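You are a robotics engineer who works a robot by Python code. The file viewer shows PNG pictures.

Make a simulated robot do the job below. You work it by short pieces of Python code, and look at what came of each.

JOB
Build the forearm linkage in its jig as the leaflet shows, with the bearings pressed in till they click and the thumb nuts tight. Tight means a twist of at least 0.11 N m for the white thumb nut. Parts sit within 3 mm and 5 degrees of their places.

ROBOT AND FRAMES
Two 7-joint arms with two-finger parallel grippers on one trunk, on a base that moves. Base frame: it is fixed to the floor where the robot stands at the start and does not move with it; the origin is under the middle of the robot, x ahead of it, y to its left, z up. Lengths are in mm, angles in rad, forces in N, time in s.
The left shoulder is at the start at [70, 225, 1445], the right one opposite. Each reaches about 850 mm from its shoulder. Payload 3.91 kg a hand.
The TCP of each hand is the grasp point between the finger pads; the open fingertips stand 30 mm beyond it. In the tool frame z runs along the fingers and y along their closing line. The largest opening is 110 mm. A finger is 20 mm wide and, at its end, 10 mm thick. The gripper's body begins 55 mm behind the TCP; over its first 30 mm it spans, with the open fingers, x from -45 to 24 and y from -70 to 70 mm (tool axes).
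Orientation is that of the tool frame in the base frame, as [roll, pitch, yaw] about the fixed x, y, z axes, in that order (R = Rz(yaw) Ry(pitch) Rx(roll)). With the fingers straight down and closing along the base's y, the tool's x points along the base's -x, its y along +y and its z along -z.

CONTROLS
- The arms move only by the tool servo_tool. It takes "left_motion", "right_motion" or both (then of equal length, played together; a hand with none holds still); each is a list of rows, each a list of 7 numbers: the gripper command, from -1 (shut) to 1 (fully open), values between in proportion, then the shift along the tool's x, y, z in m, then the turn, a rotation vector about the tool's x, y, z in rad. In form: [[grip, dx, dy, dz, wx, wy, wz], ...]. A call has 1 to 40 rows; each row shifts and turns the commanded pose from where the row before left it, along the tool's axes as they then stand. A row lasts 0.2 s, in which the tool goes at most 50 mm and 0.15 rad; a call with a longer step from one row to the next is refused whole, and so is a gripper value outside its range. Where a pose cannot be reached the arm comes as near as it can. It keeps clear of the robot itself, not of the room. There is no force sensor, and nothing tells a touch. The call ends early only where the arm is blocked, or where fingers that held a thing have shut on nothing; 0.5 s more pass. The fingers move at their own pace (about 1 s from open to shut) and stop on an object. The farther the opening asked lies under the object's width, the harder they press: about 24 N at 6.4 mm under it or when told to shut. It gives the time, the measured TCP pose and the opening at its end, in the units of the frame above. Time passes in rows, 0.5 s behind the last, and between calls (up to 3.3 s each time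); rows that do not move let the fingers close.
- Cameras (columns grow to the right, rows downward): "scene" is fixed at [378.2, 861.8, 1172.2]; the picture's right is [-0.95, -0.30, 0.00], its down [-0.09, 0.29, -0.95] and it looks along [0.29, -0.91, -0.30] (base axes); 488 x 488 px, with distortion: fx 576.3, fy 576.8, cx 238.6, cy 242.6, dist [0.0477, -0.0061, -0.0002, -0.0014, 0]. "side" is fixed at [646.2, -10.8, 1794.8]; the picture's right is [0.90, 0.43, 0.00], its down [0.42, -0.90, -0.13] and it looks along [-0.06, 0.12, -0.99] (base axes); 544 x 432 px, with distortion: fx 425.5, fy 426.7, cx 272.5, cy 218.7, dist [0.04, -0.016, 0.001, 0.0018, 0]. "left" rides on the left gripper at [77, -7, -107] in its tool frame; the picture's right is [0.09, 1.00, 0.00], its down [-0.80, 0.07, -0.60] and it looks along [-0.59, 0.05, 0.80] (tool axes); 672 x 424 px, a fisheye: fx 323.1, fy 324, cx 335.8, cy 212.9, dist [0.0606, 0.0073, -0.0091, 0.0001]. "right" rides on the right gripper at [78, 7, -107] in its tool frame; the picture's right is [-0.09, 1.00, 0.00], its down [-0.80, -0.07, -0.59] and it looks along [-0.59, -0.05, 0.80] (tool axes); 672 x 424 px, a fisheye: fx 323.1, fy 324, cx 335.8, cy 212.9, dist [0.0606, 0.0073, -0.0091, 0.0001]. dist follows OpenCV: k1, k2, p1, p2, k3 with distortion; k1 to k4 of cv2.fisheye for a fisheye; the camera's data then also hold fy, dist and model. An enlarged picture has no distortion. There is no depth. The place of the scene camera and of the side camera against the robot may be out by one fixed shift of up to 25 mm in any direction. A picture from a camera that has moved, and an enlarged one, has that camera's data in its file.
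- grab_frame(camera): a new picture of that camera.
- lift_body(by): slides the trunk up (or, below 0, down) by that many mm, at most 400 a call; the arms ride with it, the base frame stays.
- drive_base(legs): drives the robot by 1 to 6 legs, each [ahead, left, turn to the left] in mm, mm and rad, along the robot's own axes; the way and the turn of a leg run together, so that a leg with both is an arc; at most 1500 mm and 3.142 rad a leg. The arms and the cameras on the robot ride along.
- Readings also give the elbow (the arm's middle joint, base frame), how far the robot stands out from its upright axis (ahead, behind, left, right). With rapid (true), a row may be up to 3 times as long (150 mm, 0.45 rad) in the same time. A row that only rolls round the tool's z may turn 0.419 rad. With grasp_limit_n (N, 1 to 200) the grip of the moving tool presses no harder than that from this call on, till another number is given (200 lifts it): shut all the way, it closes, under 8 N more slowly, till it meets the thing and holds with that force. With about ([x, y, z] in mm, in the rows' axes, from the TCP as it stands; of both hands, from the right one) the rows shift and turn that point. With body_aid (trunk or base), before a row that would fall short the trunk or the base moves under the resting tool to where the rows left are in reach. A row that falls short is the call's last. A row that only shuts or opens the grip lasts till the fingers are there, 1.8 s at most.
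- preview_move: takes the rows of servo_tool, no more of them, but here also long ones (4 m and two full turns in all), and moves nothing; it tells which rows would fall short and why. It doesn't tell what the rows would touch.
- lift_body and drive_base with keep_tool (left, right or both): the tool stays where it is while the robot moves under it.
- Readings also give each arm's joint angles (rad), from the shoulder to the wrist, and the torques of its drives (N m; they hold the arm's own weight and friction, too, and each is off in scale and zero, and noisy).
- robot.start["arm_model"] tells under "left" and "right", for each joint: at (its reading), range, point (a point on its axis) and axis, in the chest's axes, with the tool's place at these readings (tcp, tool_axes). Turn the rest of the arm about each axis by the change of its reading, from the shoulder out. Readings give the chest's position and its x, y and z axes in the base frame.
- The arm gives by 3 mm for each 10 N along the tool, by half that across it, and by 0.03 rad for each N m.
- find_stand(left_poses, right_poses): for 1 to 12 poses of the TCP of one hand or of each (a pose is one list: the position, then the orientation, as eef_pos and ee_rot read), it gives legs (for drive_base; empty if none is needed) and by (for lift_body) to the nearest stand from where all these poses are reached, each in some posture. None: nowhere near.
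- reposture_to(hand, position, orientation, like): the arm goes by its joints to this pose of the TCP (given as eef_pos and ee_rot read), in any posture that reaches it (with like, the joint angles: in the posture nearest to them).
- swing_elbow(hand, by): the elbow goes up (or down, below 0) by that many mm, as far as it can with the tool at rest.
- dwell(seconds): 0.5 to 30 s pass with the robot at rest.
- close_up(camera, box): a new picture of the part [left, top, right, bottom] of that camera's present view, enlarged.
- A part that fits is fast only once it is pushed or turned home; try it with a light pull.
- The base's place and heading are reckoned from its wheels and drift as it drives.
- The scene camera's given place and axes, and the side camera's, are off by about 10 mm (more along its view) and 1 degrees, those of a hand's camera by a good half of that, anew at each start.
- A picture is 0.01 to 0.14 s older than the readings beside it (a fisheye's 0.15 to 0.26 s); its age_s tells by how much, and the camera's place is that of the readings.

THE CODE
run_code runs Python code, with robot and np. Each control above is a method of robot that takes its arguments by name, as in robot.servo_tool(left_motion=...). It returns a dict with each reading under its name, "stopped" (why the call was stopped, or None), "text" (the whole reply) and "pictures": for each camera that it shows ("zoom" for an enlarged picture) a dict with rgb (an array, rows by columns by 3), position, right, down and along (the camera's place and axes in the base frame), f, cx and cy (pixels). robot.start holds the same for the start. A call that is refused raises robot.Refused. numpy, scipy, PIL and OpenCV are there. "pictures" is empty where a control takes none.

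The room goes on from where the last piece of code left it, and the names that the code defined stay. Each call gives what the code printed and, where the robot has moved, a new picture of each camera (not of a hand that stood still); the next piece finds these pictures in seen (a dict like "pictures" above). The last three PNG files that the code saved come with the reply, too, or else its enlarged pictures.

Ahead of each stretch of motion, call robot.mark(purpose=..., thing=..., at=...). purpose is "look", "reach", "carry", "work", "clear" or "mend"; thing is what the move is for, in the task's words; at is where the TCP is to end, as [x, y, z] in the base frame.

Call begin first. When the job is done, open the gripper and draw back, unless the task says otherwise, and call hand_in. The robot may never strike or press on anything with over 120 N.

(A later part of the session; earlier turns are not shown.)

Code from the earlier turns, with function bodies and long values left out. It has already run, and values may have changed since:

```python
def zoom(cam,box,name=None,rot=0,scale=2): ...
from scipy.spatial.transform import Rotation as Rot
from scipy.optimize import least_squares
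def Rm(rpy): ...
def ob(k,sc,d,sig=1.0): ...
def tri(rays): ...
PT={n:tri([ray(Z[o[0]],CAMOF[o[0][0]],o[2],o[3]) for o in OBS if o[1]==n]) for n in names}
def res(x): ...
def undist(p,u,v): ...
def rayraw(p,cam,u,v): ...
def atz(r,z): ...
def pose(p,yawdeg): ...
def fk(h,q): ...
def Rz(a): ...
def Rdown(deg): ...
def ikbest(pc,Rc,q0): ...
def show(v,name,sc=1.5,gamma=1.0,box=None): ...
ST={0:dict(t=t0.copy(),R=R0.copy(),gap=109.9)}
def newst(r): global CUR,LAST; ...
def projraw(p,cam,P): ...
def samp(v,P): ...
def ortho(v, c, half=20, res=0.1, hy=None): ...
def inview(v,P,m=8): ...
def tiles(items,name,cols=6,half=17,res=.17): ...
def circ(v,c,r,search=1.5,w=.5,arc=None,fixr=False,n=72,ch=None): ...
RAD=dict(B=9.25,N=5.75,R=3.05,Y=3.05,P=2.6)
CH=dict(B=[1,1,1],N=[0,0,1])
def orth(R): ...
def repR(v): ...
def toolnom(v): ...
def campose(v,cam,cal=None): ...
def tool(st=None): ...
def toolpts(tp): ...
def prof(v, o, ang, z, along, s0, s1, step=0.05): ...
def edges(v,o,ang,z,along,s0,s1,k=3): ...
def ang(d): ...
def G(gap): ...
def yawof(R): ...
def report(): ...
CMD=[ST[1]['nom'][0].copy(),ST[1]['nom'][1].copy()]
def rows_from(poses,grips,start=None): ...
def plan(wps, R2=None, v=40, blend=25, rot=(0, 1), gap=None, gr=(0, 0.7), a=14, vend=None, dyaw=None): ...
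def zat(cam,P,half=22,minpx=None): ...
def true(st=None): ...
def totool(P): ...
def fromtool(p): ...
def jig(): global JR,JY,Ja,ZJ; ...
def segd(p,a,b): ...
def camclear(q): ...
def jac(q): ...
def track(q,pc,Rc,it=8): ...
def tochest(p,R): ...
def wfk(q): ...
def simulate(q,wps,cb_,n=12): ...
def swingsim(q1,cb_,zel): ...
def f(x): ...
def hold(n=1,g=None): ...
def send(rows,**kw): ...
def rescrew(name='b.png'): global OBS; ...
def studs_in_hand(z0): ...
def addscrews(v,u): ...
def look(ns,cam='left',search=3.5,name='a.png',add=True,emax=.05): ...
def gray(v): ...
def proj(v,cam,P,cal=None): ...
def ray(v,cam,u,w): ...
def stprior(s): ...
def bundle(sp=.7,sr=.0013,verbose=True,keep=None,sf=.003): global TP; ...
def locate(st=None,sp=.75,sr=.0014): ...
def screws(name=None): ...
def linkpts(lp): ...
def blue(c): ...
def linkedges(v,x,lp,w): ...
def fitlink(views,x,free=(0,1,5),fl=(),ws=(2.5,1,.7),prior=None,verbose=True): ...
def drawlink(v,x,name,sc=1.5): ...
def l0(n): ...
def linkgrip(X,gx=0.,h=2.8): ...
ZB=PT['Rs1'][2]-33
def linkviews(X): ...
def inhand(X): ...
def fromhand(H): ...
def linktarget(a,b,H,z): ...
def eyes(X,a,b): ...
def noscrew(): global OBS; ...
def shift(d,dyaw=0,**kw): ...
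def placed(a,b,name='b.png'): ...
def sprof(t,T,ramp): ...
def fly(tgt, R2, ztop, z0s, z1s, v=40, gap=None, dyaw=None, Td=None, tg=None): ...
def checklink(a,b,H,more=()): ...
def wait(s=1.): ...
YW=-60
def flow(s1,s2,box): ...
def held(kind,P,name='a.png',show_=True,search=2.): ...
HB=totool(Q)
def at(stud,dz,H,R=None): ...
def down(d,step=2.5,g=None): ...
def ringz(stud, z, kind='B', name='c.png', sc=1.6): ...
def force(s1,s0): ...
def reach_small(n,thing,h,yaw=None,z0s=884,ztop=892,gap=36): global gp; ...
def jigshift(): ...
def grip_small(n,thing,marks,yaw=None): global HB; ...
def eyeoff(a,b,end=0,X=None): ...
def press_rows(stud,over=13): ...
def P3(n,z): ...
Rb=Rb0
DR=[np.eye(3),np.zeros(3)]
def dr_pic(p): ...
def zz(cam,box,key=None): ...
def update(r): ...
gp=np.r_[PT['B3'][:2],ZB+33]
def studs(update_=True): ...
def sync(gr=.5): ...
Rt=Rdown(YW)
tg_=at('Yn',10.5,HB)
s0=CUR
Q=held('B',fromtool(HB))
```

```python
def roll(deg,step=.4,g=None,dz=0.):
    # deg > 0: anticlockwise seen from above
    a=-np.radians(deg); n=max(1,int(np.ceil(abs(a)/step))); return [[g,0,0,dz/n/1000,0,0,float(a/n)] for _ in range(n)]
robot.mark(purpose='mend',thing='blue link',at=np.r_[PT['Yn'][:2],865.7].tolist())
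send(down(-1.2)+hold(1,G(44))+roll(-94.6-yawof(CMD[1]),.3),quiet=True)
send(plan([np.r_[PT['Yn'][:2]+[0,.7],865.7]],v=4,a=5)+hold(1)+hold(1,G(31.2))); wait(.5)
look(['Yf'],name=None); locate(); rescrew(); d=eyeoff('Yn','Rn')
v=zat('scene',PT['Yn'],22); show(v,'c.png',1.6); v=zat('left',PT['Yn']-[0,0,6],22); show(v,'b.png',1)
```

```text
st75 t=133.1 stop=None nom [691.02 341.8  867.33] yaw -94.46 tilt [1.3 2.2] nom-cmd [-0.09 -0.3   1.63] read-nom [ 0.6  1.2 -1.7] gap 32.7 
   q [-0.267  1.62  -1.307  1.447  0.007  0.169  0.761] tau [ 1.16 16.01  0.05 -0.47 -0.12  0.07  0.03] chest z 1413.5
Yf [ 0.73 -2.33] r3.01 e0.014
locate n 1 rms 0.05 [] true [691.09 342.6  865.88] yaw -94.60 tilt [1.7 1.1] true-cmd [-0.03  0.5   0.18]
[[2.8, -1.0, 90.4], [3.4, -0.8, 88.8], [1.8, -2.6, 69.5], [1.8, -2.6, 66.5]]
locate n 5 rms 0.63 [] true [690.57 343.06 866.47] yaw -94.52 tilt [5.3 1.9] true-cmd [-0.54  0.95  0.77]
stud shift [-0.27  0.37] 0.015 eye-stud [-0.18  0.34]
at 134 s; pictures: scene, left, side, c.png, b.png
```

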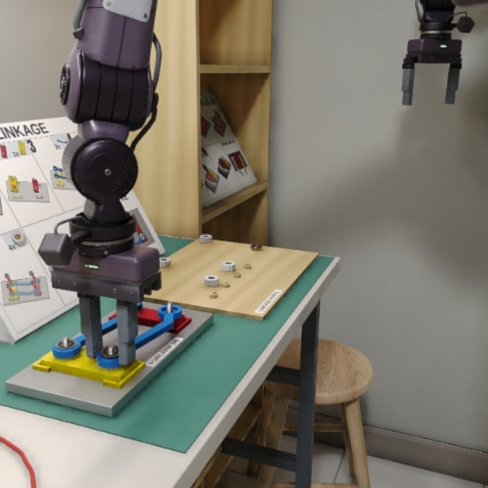

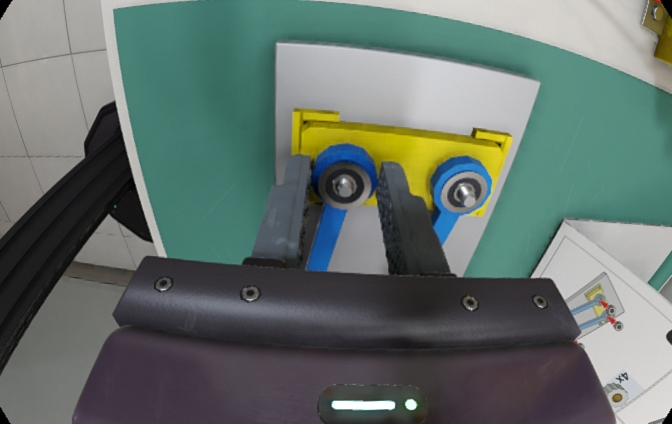

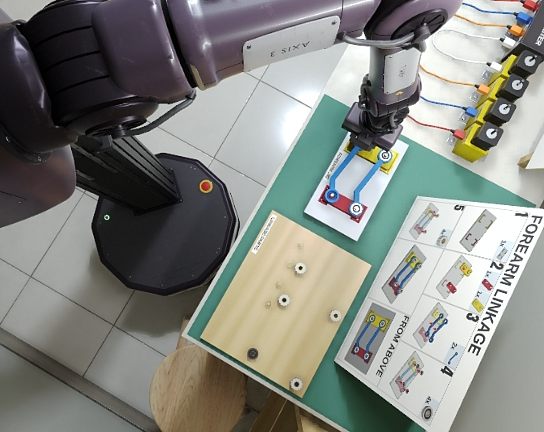

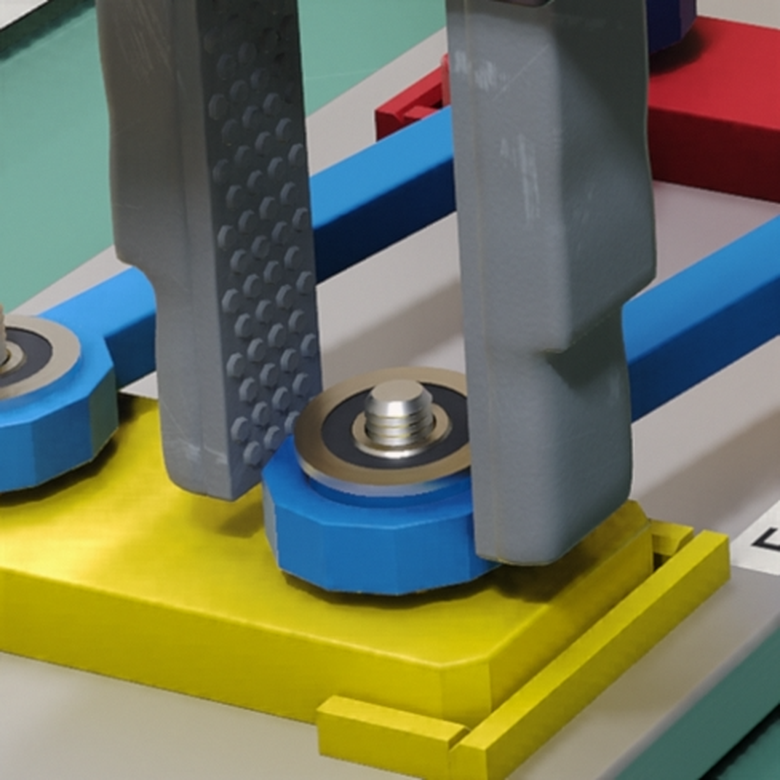

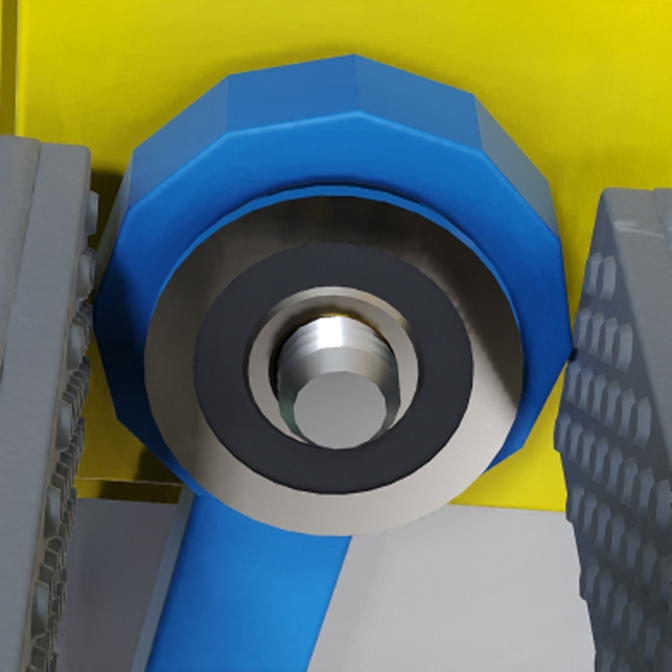

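```python
def ring3d(views,c,r,ch,n0=(0,0),ws=(1.5,.8,.4),verbose=True):
    x=np.r_[c,n0].astype(float); th=np.linspace(0,2*np.pi,90,endpoint=False); D0=np.stack([np.cos(th),np.sin(th),0*th],-1); T0=np.stack([-np.sin(th),np.cos(th),0*th],-1)
    RR=lambda x:Rot.from_rotvec([-x[4],x[3],0]).as_matrix()
    for w in ws:
        E=[]; D=D0@RR(x).T; s=np.arange(-w,w+.001,.025)
        for v in views:
            P=x[:3]+D[:,None]*(r+s)[None,:,None]; gm=np.clip((samp(v,P+D[:,None]*.15)-samp(v,P-D[:,None]*.15))@np.array(ch,float),0,None)
            mx=gm.max(1); wt=np.clip(gm-.6*mx[:,None],0,None)+1e-9; e=(wt*s).sum(1)/wt.sum(1); E.append((proj(v,v['cam'],x[:3]+D*(r+e)[:,None]),np.clip(mx/(np.percentile(mx,60)+1e-6),0,1)))
        def f_(x):
            R=RR(x); W=x[:3]+r*D0@R.T; o=[]
            for v,(uv,ww) in zip(views,E):
                u=proj(v,v['cam'],W); t=proj(v,v['cam'],W+T0@R.T*.1)-u; t/=np.linalg.norm(t,axis=1)[:,None]; o.append(((uv-u)[:,0]*t[:,1]-(uv-u)[:,1]*t[:,0])*ww)
            return np.concatenate(o)
        so=least_squares(f_,x,loss='cauchy',f_scale=w*1.5,x_scale=[1,1,1,.1,.1]); x=so.x
    if verbose: print('ring',x[:3].round(2),'lean deg',np.degrees(x[3:]).round(1),'med px %.2f'%np.median(np.abs(so.fun)))
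    return x
def onstud(stud,z,kind='B',search=3):
    P=np.r_[PT[stud][:2],z]; vl=zat('left',P); vc=zat('scene',P); c,rr,e=circ(vl,P,RAD[kind],search,ch=CH[kind],w=.5)
    Q=tri([ray(vl,'left',*proj(vl,'left',c)),(PT[stud],np.array([0,0,1.]))]); x=ring3d([vl,vc],Q,9.23 if kind=='B' else 5.72,CH[kind]); print('  rel stud',(x[:3]-PT[stud]).round(2)); show(vl,'b.png',1); show(vc,'c.png',1.6); return x
noscrew(); look(['Yn'],name=None,search=1); locate(); onstud('Yn',844.5)
def redeye():
    v=zat('side',PT['Rn'],30); c,rr,e=circ(v,PT['Rn'],3.0,1.4,w=.35); X=np.r_[(PT['Yn']+PT['Rn'])[:2]/2,831.4,0,0,np.radians(ang(PT['Yn']-PT['Rn']))]
    X,_=fitlink([v],X,free=(0,1),verbose=False); print('Rn shift',(c-PT['Rn'])[:2].round(2),round(e,3),'eye-stud',(X[:3]+Rz(X[5])@[-70,0,0]-c)[:2].round(2))
redeye()
```

```text
Yn [-0.27  0.37] r2.99 e0.015
locate n 2 rms 0.64 [] true [690.94 342.62 866.26] yaw -94.46 tilt [0.5 1.2] true-cmd [-0.18  0.51  0.56]
ring [690.79 341.48 844.82] lean deg [-2.8  5.5] med px 0.14
  rel stud [-0.33  0.07 -4.5 ]
Rn shift [0.01 0.11] 0.026 eye-stud [0.19 0.78]
at 134 s; pictures: b.png, c.png
```

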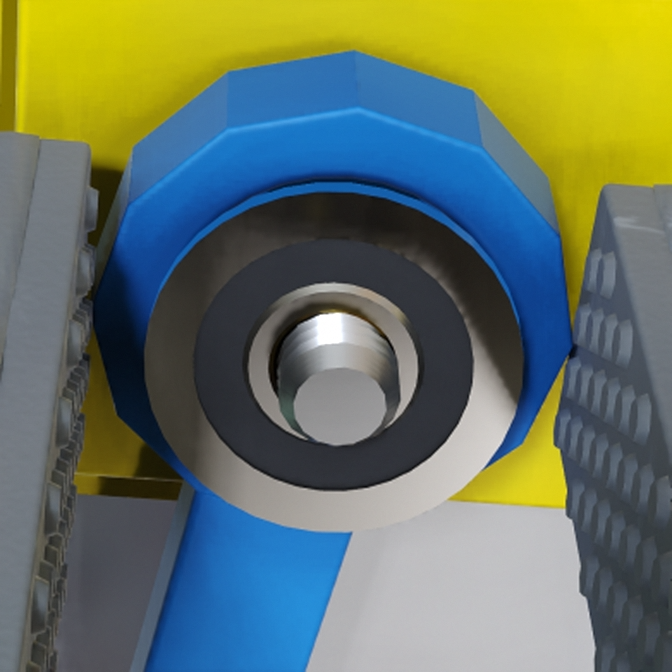

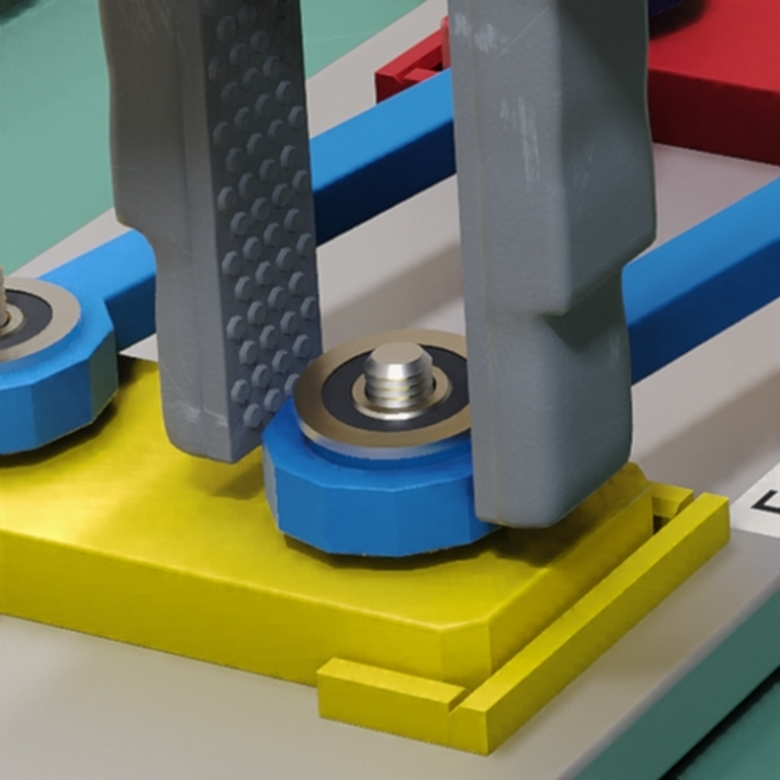

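```python
send(shift([.1,-.7,0])+hold(1)); wait(.5)
look(['Yf','Yn'],name=None); locate(); d=eyeoff('Yn','Rn'); onstud('Yn',843.5); redeye()
```

```text
st77 t=134.1 stop=None nom [691.5  341.51 867.32] yaw -94.47 tilt [1.2 2.3] nom-cmd [0.28 0.1  1.62] read-nom [ 0.5  1.2 -1.7] gap 32.6 
   q [-0.265  1.62  -1.306  1.447  0.005  0.169  0.761] tau [ 1.39 16.42  0.05 -0.51 -0.14 -0.04  0.03] chest z 1413.5
Yf [-0.63 -0.59] r2.97 e0.013; Yn [-0.32 -0.45] r3.00 e0.024
locate n 2 rms 0.57 [] true [691.31 342.32 866.35] yaw -94.53 tilt [0.6 1.4] true-cmd [0.09 0.91 0.65]
stud shift [-0.03  0.11] 0.018 eye-stud [ 0.22 -0.12]
ring [691.29 341.14 842.78] lean deg [ 0.2 -0. ] med px 0.16
  rel stud [ 0.17 -0.27 -6.54]
Rn shift [0.  0.1] 0.021 eye-stud [0.52 0.32]
at 135 s; pictures: scene, side, b.png, c.png
```

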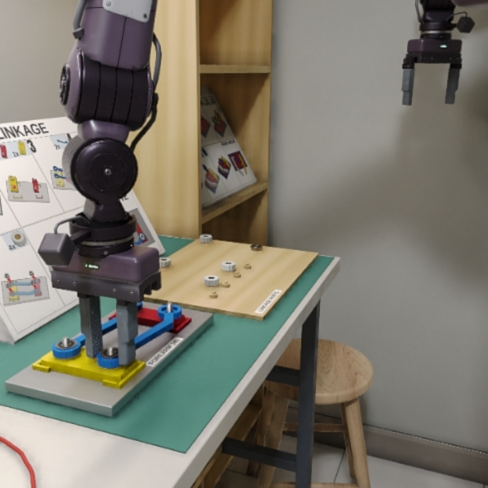

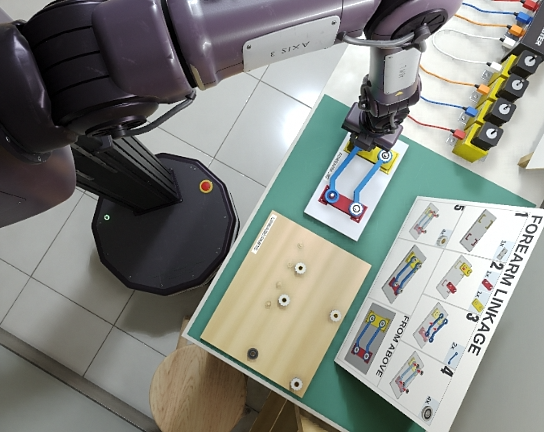

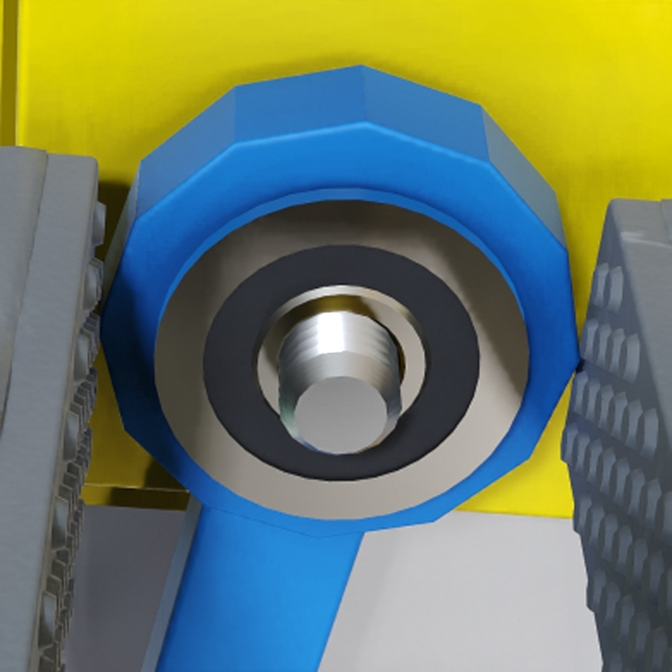

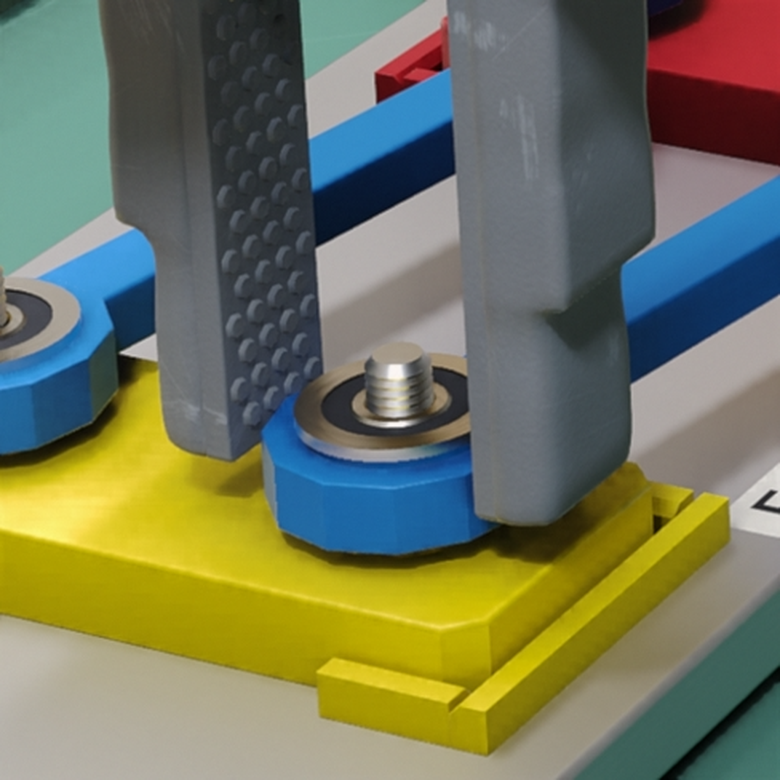

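```python
sync(); YW=-64.6
robot.mark(purpose='clear',thing='blue link',at=(CMD[0]+[0,0,25]).tolist())
send(hold(1,G(40)),quiet=True)
reach_small('B4','bearing',2.8)
look(['B4','N2','N4','P4','P3','N3'],name=None); locate(); studs(); XN=placed('Yn','Rn')
```

```text
true [691.31 342.32 866.35] yaw -94.53 tilt [0.6 1.4] true-cmd [0.09 0.91 0.65]
st80 t=141.0 stop=None nom [ 665.65 -188.19  848.84] yaw -64.76 tilt [-1.8  1.3] nom-cmd [-0.98  1.04  3.66] read-nom [ 0.8 -0.1 -2.4] gap 35.5 
   q [ 0.557  0.614 -0.965  1.225 -1.129 -0.667  1.464] tau [13.75  3.33  5.49  6.02 -0.12  0.04  0.03] chest z 1414.4
B4 [-1.38 -0.94] r9.37 e0.010; N2 [-0.75  0.88] r5.83 e0.020; N4 [-0.15 -1.37] r5.80 e0.027; P4 n/a; P3 n/a; N3 [0.7 0.7] r5.77 e0.018
locate n 4 rms 0.29 [] true [ 667.58 -188.83  847.21] yaw -64.63 tilt [ 0.3 -0.1] true-cmd [0.95 0.41 2.02]
Yn {'side': [-0.39, -0.01], 'scene': [-0.4, -0.05]}
Yf {'side': [-0.36, 0.06], 'scene': [-0.36, 0.02]}
Rn {'scene': [0.05, -0.03]}
Rf {'side': [-0.03, -0.09], 'scene': [-0.0, -0.02]}
140.3428576437692 140.17469244589432
link [686.1  271.96 831.38] [ 0.    0.   85.78] [] n [50, 34, 90] med 0.064
eye-stud [  0.52   0.39 -17.94] [  0.83   0.71 -17.93]
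at 142 s; pictures: scene, left, side, b.png
```

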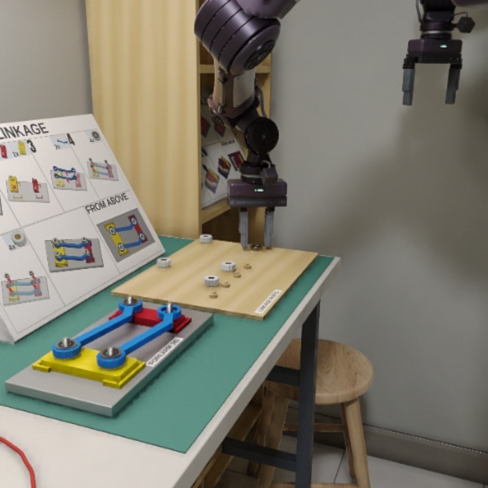

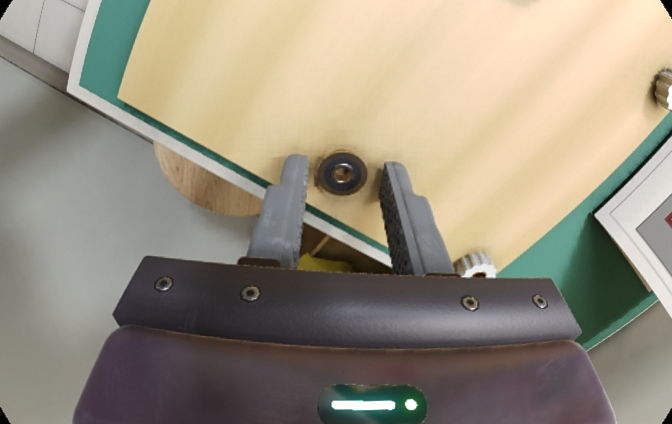

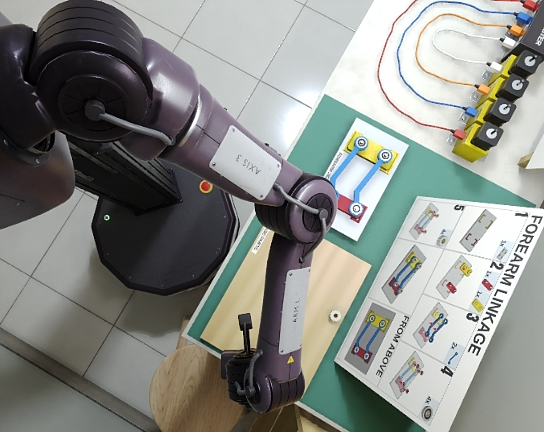

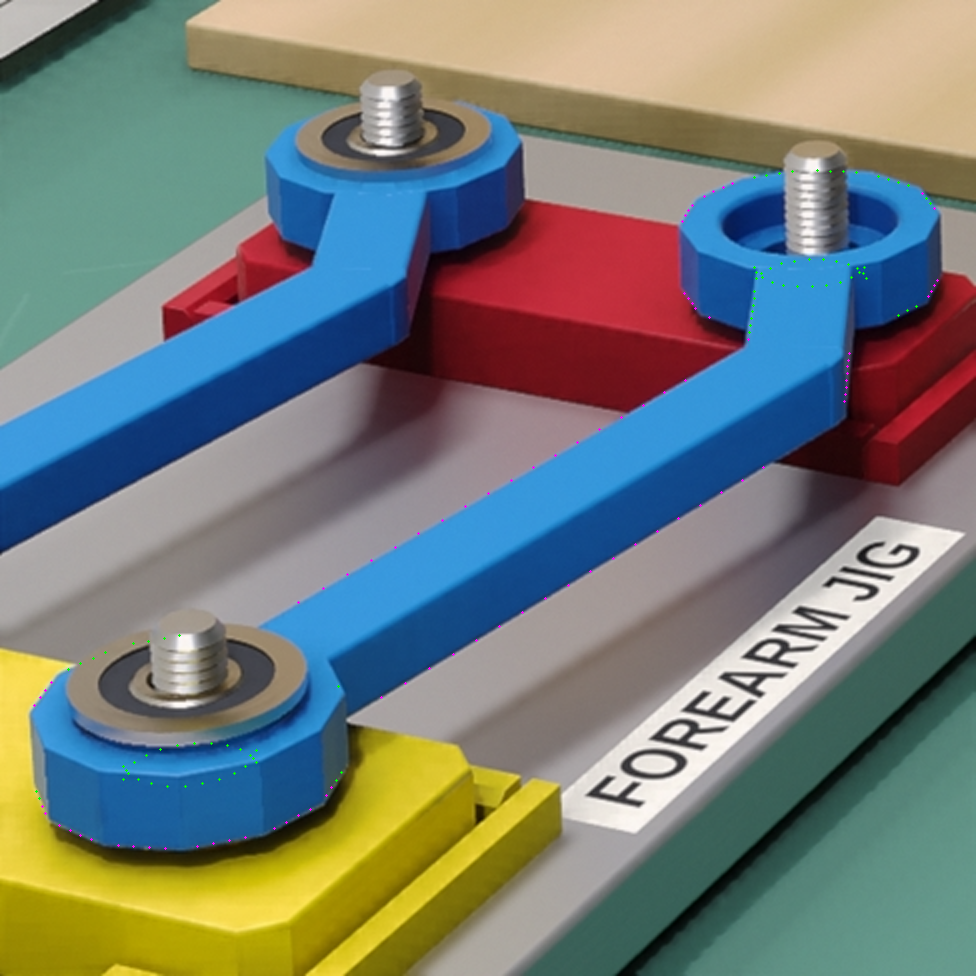

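```python
grip_small('B4','bearing',['N2','N3','N4'])
assert 22<ST[CUR]['gap']<25.5 and abs(HB[0])<2
sync(); Rt=Rdown(YW); tg_=at('Rn',11.5,HB)
robot.mark(purpose='carry',thing='bearing',at=(tg_-[0,0,15]).tolist())
send(fly(tg_,Rt,893,858,887,v=36)); wait(.5)
look(['Rf','P1'],name=None); locate(); rescrew(); Q=held('B',fromtool(HB)); print('off',Q-PT['Rn'],fromtool(HB)-PT['Rn'])
```

```text
true [ 667.58 -188.83  847.21] yaw -64.63 tilt [ 0.3 -0.1] true-cmd [0.95 0.41 2.02]
st82 t=142.9 stop=None nom [ 664.52 -189.96  841.96] yaw -64.63 tilt [-0.6  1.7] nom-cmd [-2.1  -0.73 -1.22] read-nom [1.2 1.3 0.3] gap 23.9 
   q [ 0.555  0.607 -0.97   1.211 -1.117 -0.667  1.454] tau [13.61  3.41  5.4   6.01 -0.06  0.06  0.05] chest z 1414.3
N2 n/a; N3 [-2.96 -2.  ] r5.65 e0.017; N4 [-3.15 -0.74] r5.79 e0.146 BAD
locate n 1 rms 0.02 [] true [ 665.31 -189.31  843.18] yaw -64.75 tilt [0.7 1.6] true-cmd [-1.32 -0.08 -0.  ]
[[-4.4, -0.8, 69.9], [-4.6, -0.2, 58.2], [-4.2, -0.2, 67.4], [-4.4, 0.2, 72.0]]
locate n 5 rms 0.38 [] true [ 666.44 -189.03  843.18] yaw -64.67 tilt [-2.4  0.1] true-cmd [-0.19  0.2  -0.  ]
held [ 666.44 -189.09  817.53] in tool [-0.09  0.03 25.65] miss 0.00 [(np.float64(9.28), np.float64(0.011)), (np.float64(9.22), np.float64(0.028))]
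HB [-0.246  0.05  25.922] 9.267936189447477 0.012016602132779861
true [ 666.44 -189.03  843.18] yaw -64.67 tilt [-2.4  0.1] true-cmd [-0.19  0.2  -0.  ]
st84 t=148.0 stop=None nom [678.2  201.33 884.67] yaw -64.81 tilt [ 0.3 -0.9] nom-cmd [-1.76 -0.31 -2.06] read-nom [ 2.1 -0.3  0.6] gap 23.8 
   q [-0.164  1.658 -1.082  1.773 -0.318 -0.108  1.346] tau [ 3.78 13.5   2.33  2.03 -0.12 -0.04  0.12] chest z 1414.6
Rf [-0.53 -0.41] r2.98 e0.017; P1 [-3.39  3.79] r2.40 e0.122 BAD
locate n 1 rms 0.05 [] true [678.77 200.94 884.5 ] yaw -64.78 tilt [ 0.9 -1. ] true-cmd [-1.2  -0.7  -2.23]
[[0.4, -2.4, 67.3], [0.0, 0.4, 59.0], [0.2, -1.6, 72.6], [0.0, -1.4, 74.4]]
locate n 5 rms 1.10 [('T2', array([ 0.4, -3. ]))] true [678.58 201.1  884.86] yaw -64.79 tilt [ 0.1 -0.9] true-cmd [-1.38 -0.54 -1.87]
held [678.71 200.93 859.02] in tool [-0.19  0.05 25.84] miss 0.02 [(np.float64(9.27), np.float64(0.012)), (np.float64(9.18), np.float64(0.021))]
off [-1.406 -0.509  9.71 ] [-1.383 -0.563  9.627]
at 149 s; pictures: scene, left, side, b.png, c.png
```

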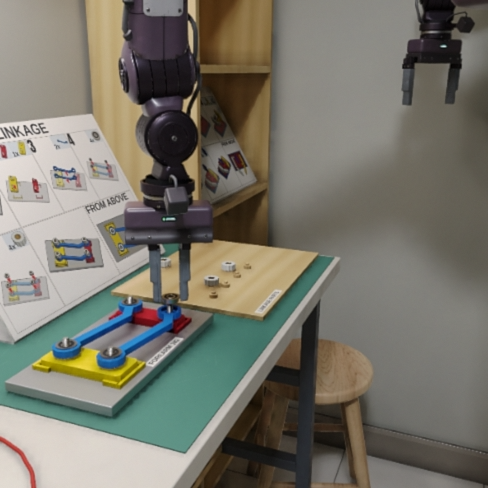

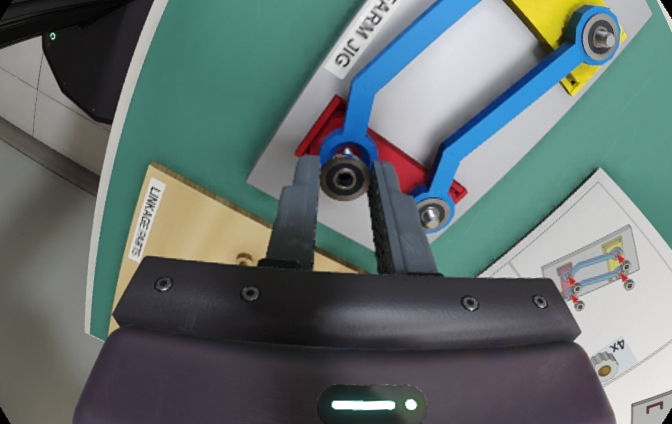

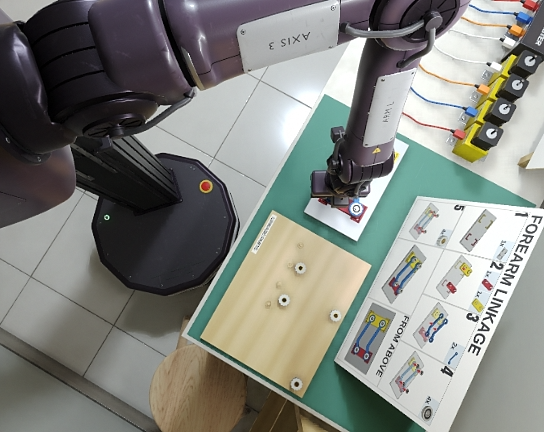

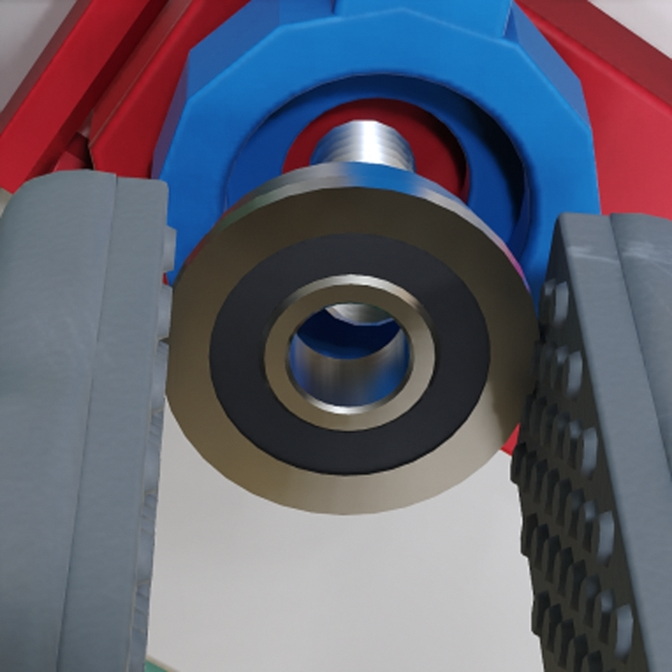

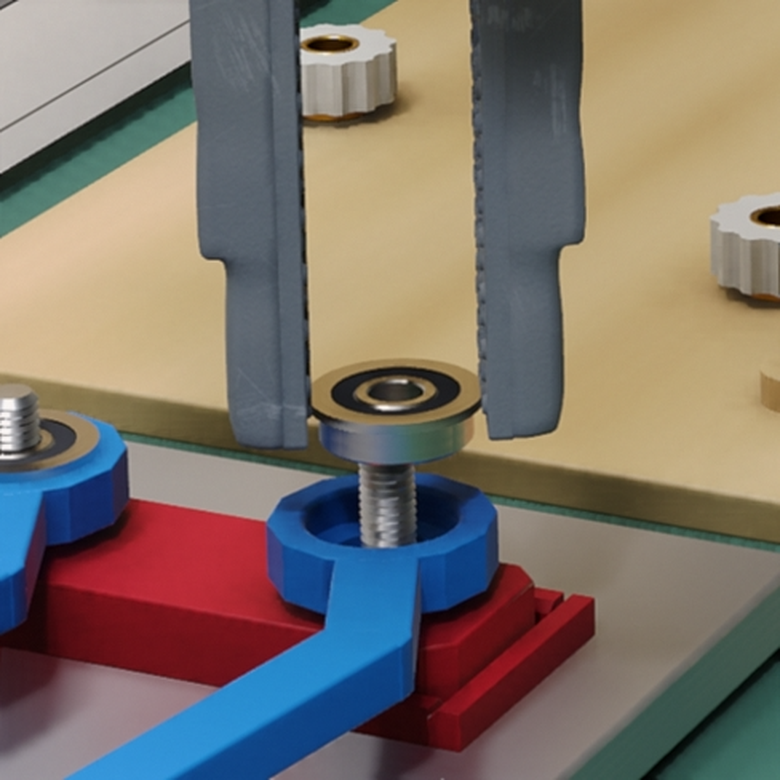

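```python
sync(); s0=CUR; c=CMD[0].copy()
ps=[(c+d,CMD[1]) for d in np.array([[1.5,.6,-1],[1.5,.6,-2.2],[1.5,.6,-3.4],[1.6,.65,-5],[1.85,.85,-7.5],[1.9,.9,-10],[1.9,.9,-11.2],[1.9,.9,-12.2],[1.8,.8,-13.1]])]
send(rows_from(ps,[-1]*len(ps))); wait(.5)
look(['Rf','Yf'],name=None); locate(); rescrew(); print('off',fromtool(HB)-PT['Rn'],force(CUR,s0)); onstud('Rn',846)
```

```text
true [678.58 201.1  884.86] yaw -64.79 tilt [ 0.1 -0.9] true-cmd [-1.38 -0.54 -1.87]
st86 t=150.6 stop=None nom [680.24 203.18 872.73] yaw -64.66 tilt [-0.2 -0.5] nom-cmd [-0.14  1.28  0.97] read-nom [ 1.2 -1.2 -1.2] gap 23.8 
   q [-0.164  1.614 -1.077  1.728 -0.326 -0.106  1.325] tau [ 2.8  13.5   2.46  2.19  0.   -0.09  0.02] chest z 1414.6
Rf [0.16 0.63] r2.99 e0.016; Yf [-0.13  0.91] r3.00 e0.023
locate n 2 rms 0.20 [] true [679.82 201.89 872.41] yaw -64.75 tilt [0.9 0.2] true-cmd [-0.56 -0.02  0.65]
[[-2.4, -2.0, 64.1], [-2.4, -1.4, 52.9], [-1.8, -1.4, 75.4], [-2.6, -1.0, 73.6]]
locate n 6 rms 0.66 [] true [679.94 201.98 872.7 ] yaw -64.80 tilt [-3.4 -0.3] true-cmd [-0.44  0.08  0.94]
off [-0.115  0.334 -2.532] [-0.2 -0.1  0.3]
ring [679.97 201.83 846.93] lean deg [ 0.7 -1.2] med px 0.15
  rel stud [-0.15  0.39 -2.38]
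at 151 s; pictures: scene, left, side, b.png, c.png
```

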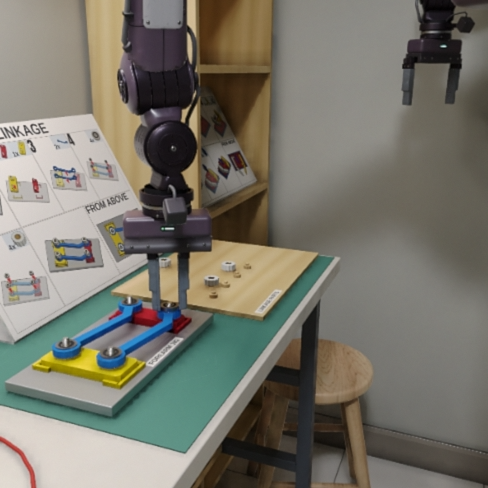

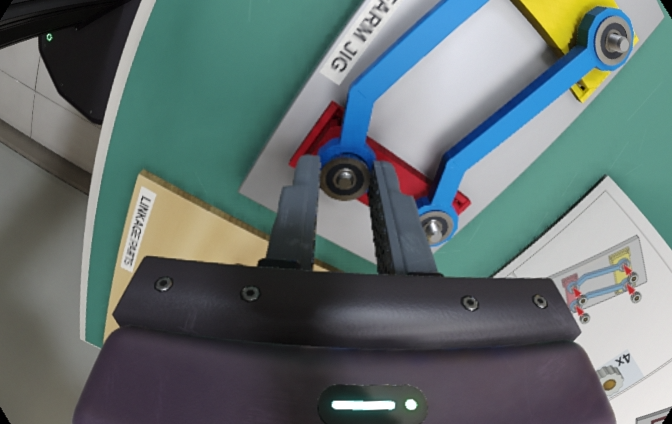

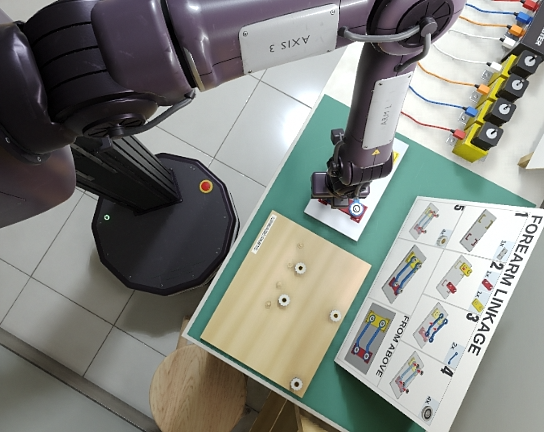

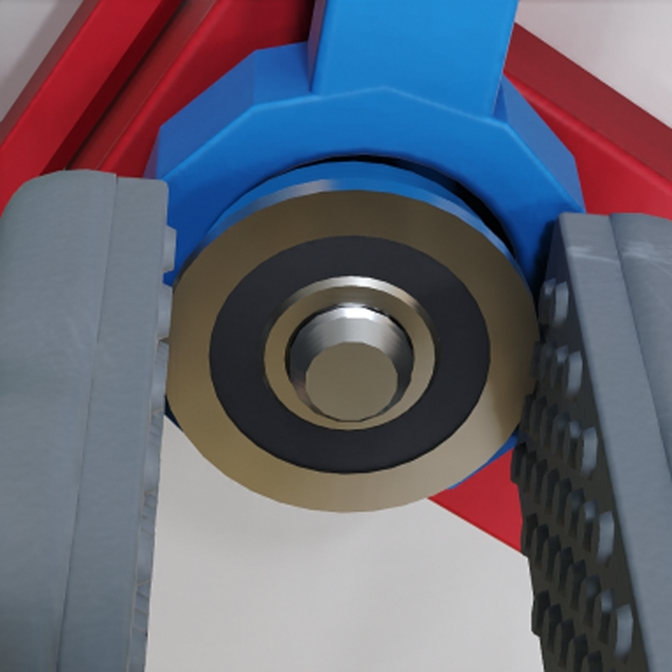

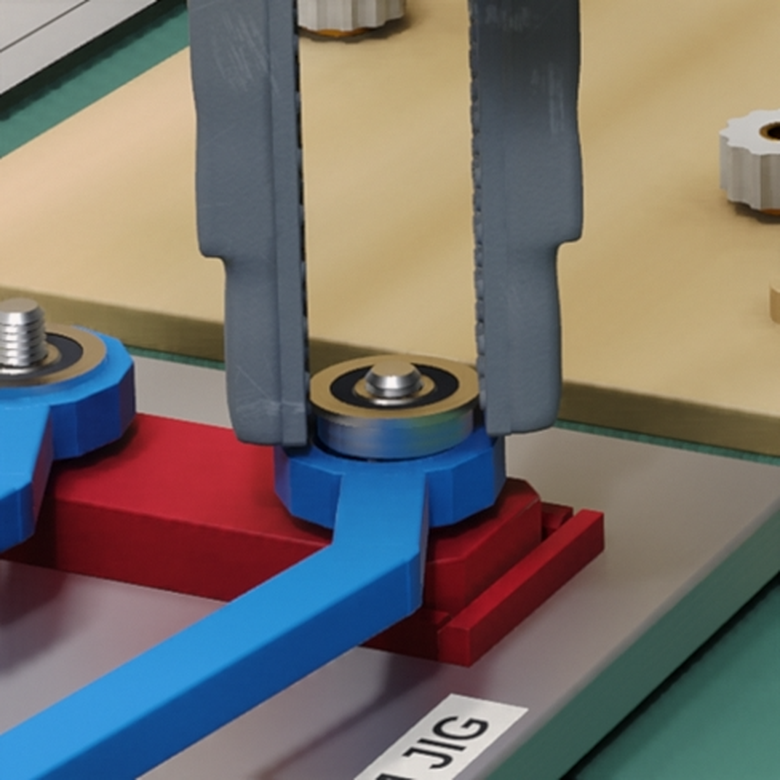

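```python
c=CMD[0].copy(); ps=[(c+d,CMD[1]) for d in np.array([[.6,.05,0],[.6,.05,-.6],[.5,0,-1.3]])]
send(rows_from(ps,[-1]*len(ps))); wait(.5)
look(['Rf','Yf'],name=None); locate(); rescrew(); print('off',fromtool(HB)-PT['Rn'],force(CUR,s0)); onstud('Rn',845.5)
```

```text
st88 t=152.0 stop=None nom [681.38 203.37 870.75] yaw -64.67 tilt [ 0.3 -0.5] nom-cmd [0.5  1.47 0.29] read-nom [ 0.3 -2.2 -1.1] gap 23.8 
   q [-0.164  1.607 -1.075  1.719 -0.328 -0.105  1.321] tau [ 2.99 13.89  2.3   1.02  0.08 -0.1   0.03] chest z 1414.6
Rf [0.91 0.63] r2.98 e0.016; Yf [0.43 0.6 ] r3.00 e0.021
locate n 2 rms 0.35 [] true [680.43 202.18 870.59] yaw -64.79 tilt [1.5 0.5] true-cmd [-0.45  0.28  0.13]
[[-3.8, -2.2, 65.2], [-4.4, 0.2, 54.7], [-3.8, -1.0, 71.1], [-4.0, -0.6, 74.3]]
locate n 6 rms 1.66 [('Rf', array([-3.7,  0.5])), ('T2', array([ 1.9, -3.3]))] true [680.67 202.44 870.91] yaw -64.89 tilt [-4.1 -1.1] true-cmd [-0.21  0.54  0.45]
off [ 0.6   0.77 -4.32] [-0.7 -1.4  1.1]
ring [680.66 202.31 845.21] lean deg [ 0.8 -1.2] med px 0.13
  rel stud [ 0.54  0.87 -4.1 ]
at 153 s; pictures: scene, side, b.png, c.png
```

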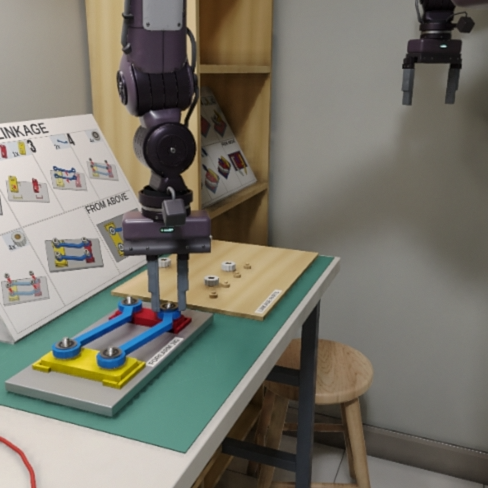

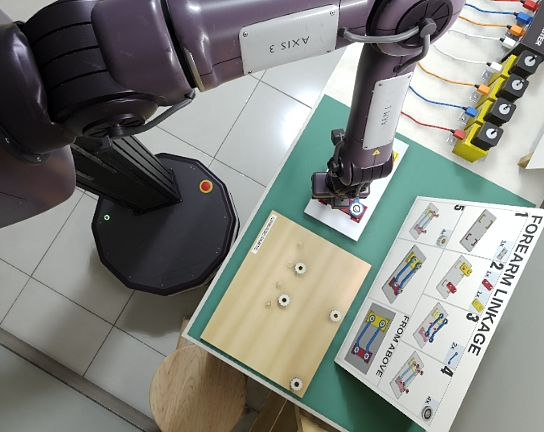

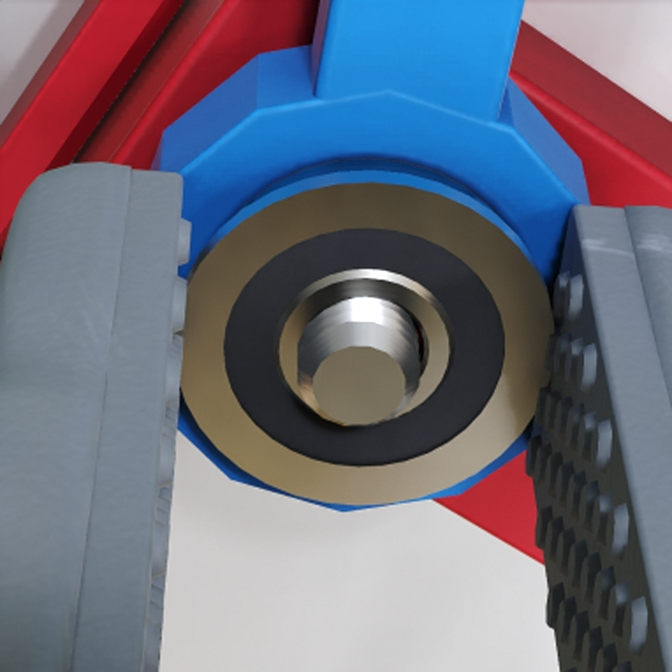

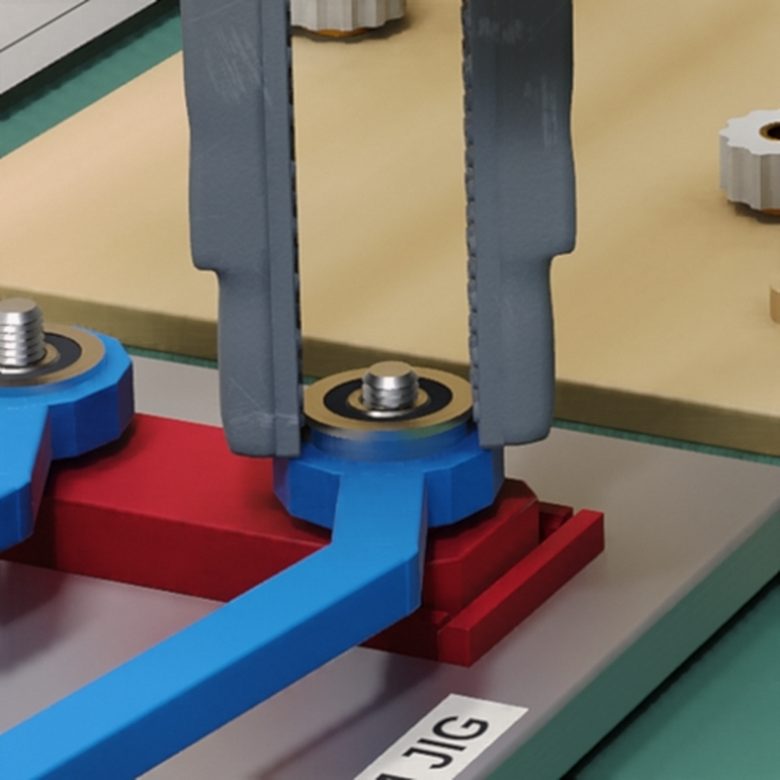

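```python
sync()
robot.mark(purpose='work',thing='bearing',at=[float(PT['Rn'][0]),float(PT['Rn'][1]),871.7])
send(hold(1,G(30))+down(-7,4)+hold(1,G(14)))
wait(.5); ringz('Rn',843)
```

```text
true [680.67 202.44 870.91] yaw -64.89 tilt [-4.1 -1.1] true-cmd [-0.21  0.54  0.45]
st90 t=154.5 stop=None nom [680.17 202.56 878.02] yaw -64.63 tilt [-0.2  1. ] nom-cmd [-0.52  0.11  0.11] read-nom [ 2.2  0.9 -1.5] gap 13.9 
   q [-0.164  1.634 -1.079  1.742 -0.325 -0.101  1.333] tau [ 3.41 13.78  2.52  1.95 -0.17 -0.05  0.08] chest z 1414.6
Rn stud shift [0.76 0.28] e0.027 top z 842.88 e0.037
at 155 s; pictures: scene, left, side, c.png
```

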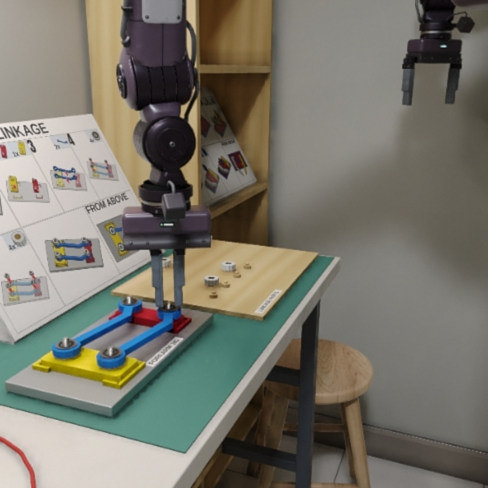

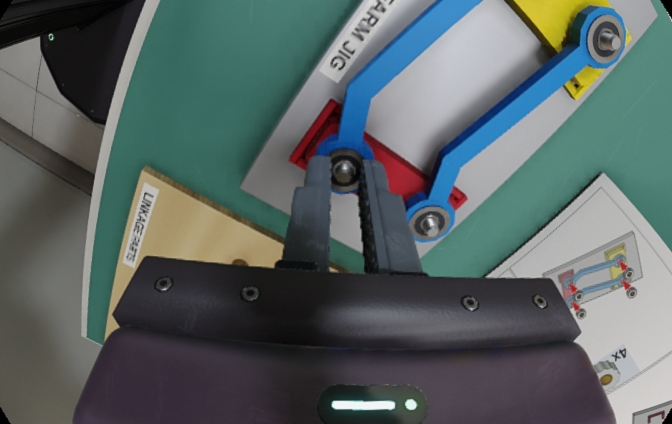

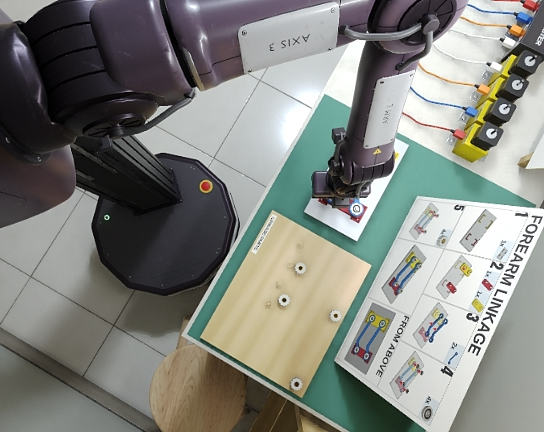

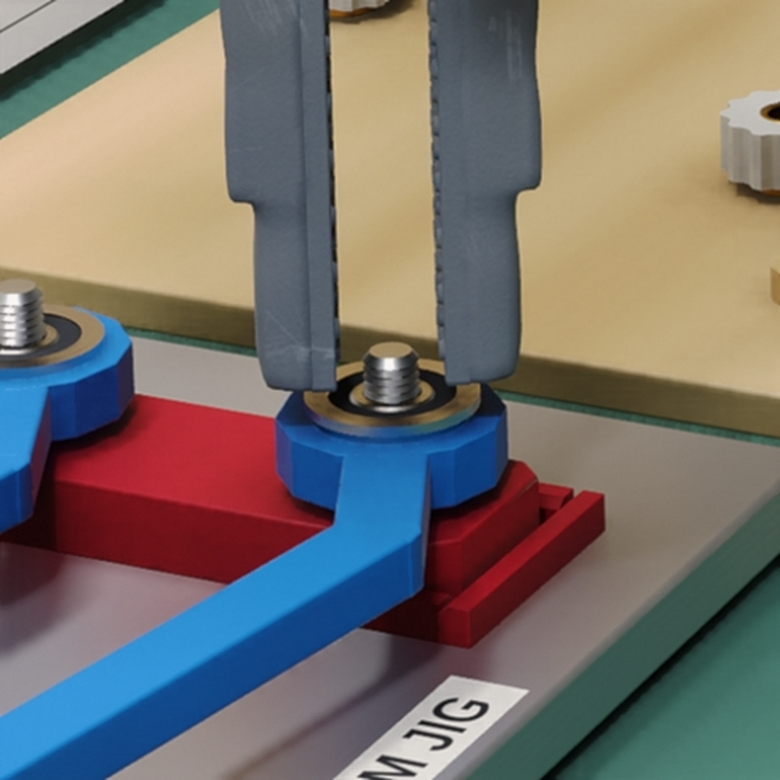

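```python
PT['Rn']=PT['Rn']+np.array([.7,.3,0])
s0=CUR
ps=press_rows('Rn'); send(rows_from(ps,[G(14)]*len(ps))+hold(1))
ringz('Rn',841.6)
p,R,pts,ax=fk('left',ST[CUR]['q']); J=np.cross(ax,p-pts)/1000; print((-Rb@np.linalg.lstsq(J,np.array(ST[CUR]['tau'])-np.array(ST[s0]['tau']),rcond=None)[0]).round(1))
```

```text
st92 t=156.7 stop=None nom [681.1  200.48 872.24] yaw -64.82 tilt [5.9 1.5] nom-cmd [ 0.88 -1.76 13.54] read-nom [ 0.1  0.1 -1.3] gap 13.9 
   q [-0.162  1.6   -1.07   1.709 -0.335 -0.103  1.316] tau [ 1.69  4.88  0.63  1.1   0.59 -0.1   0.09] chest z 1414.6
Rn stud shift [-0.31  0.49] e0.041 top z 841.59 e0.070
[-2.7  1.  32.2]
at 157 s; pictures: scene, right, left, side, c.png
```

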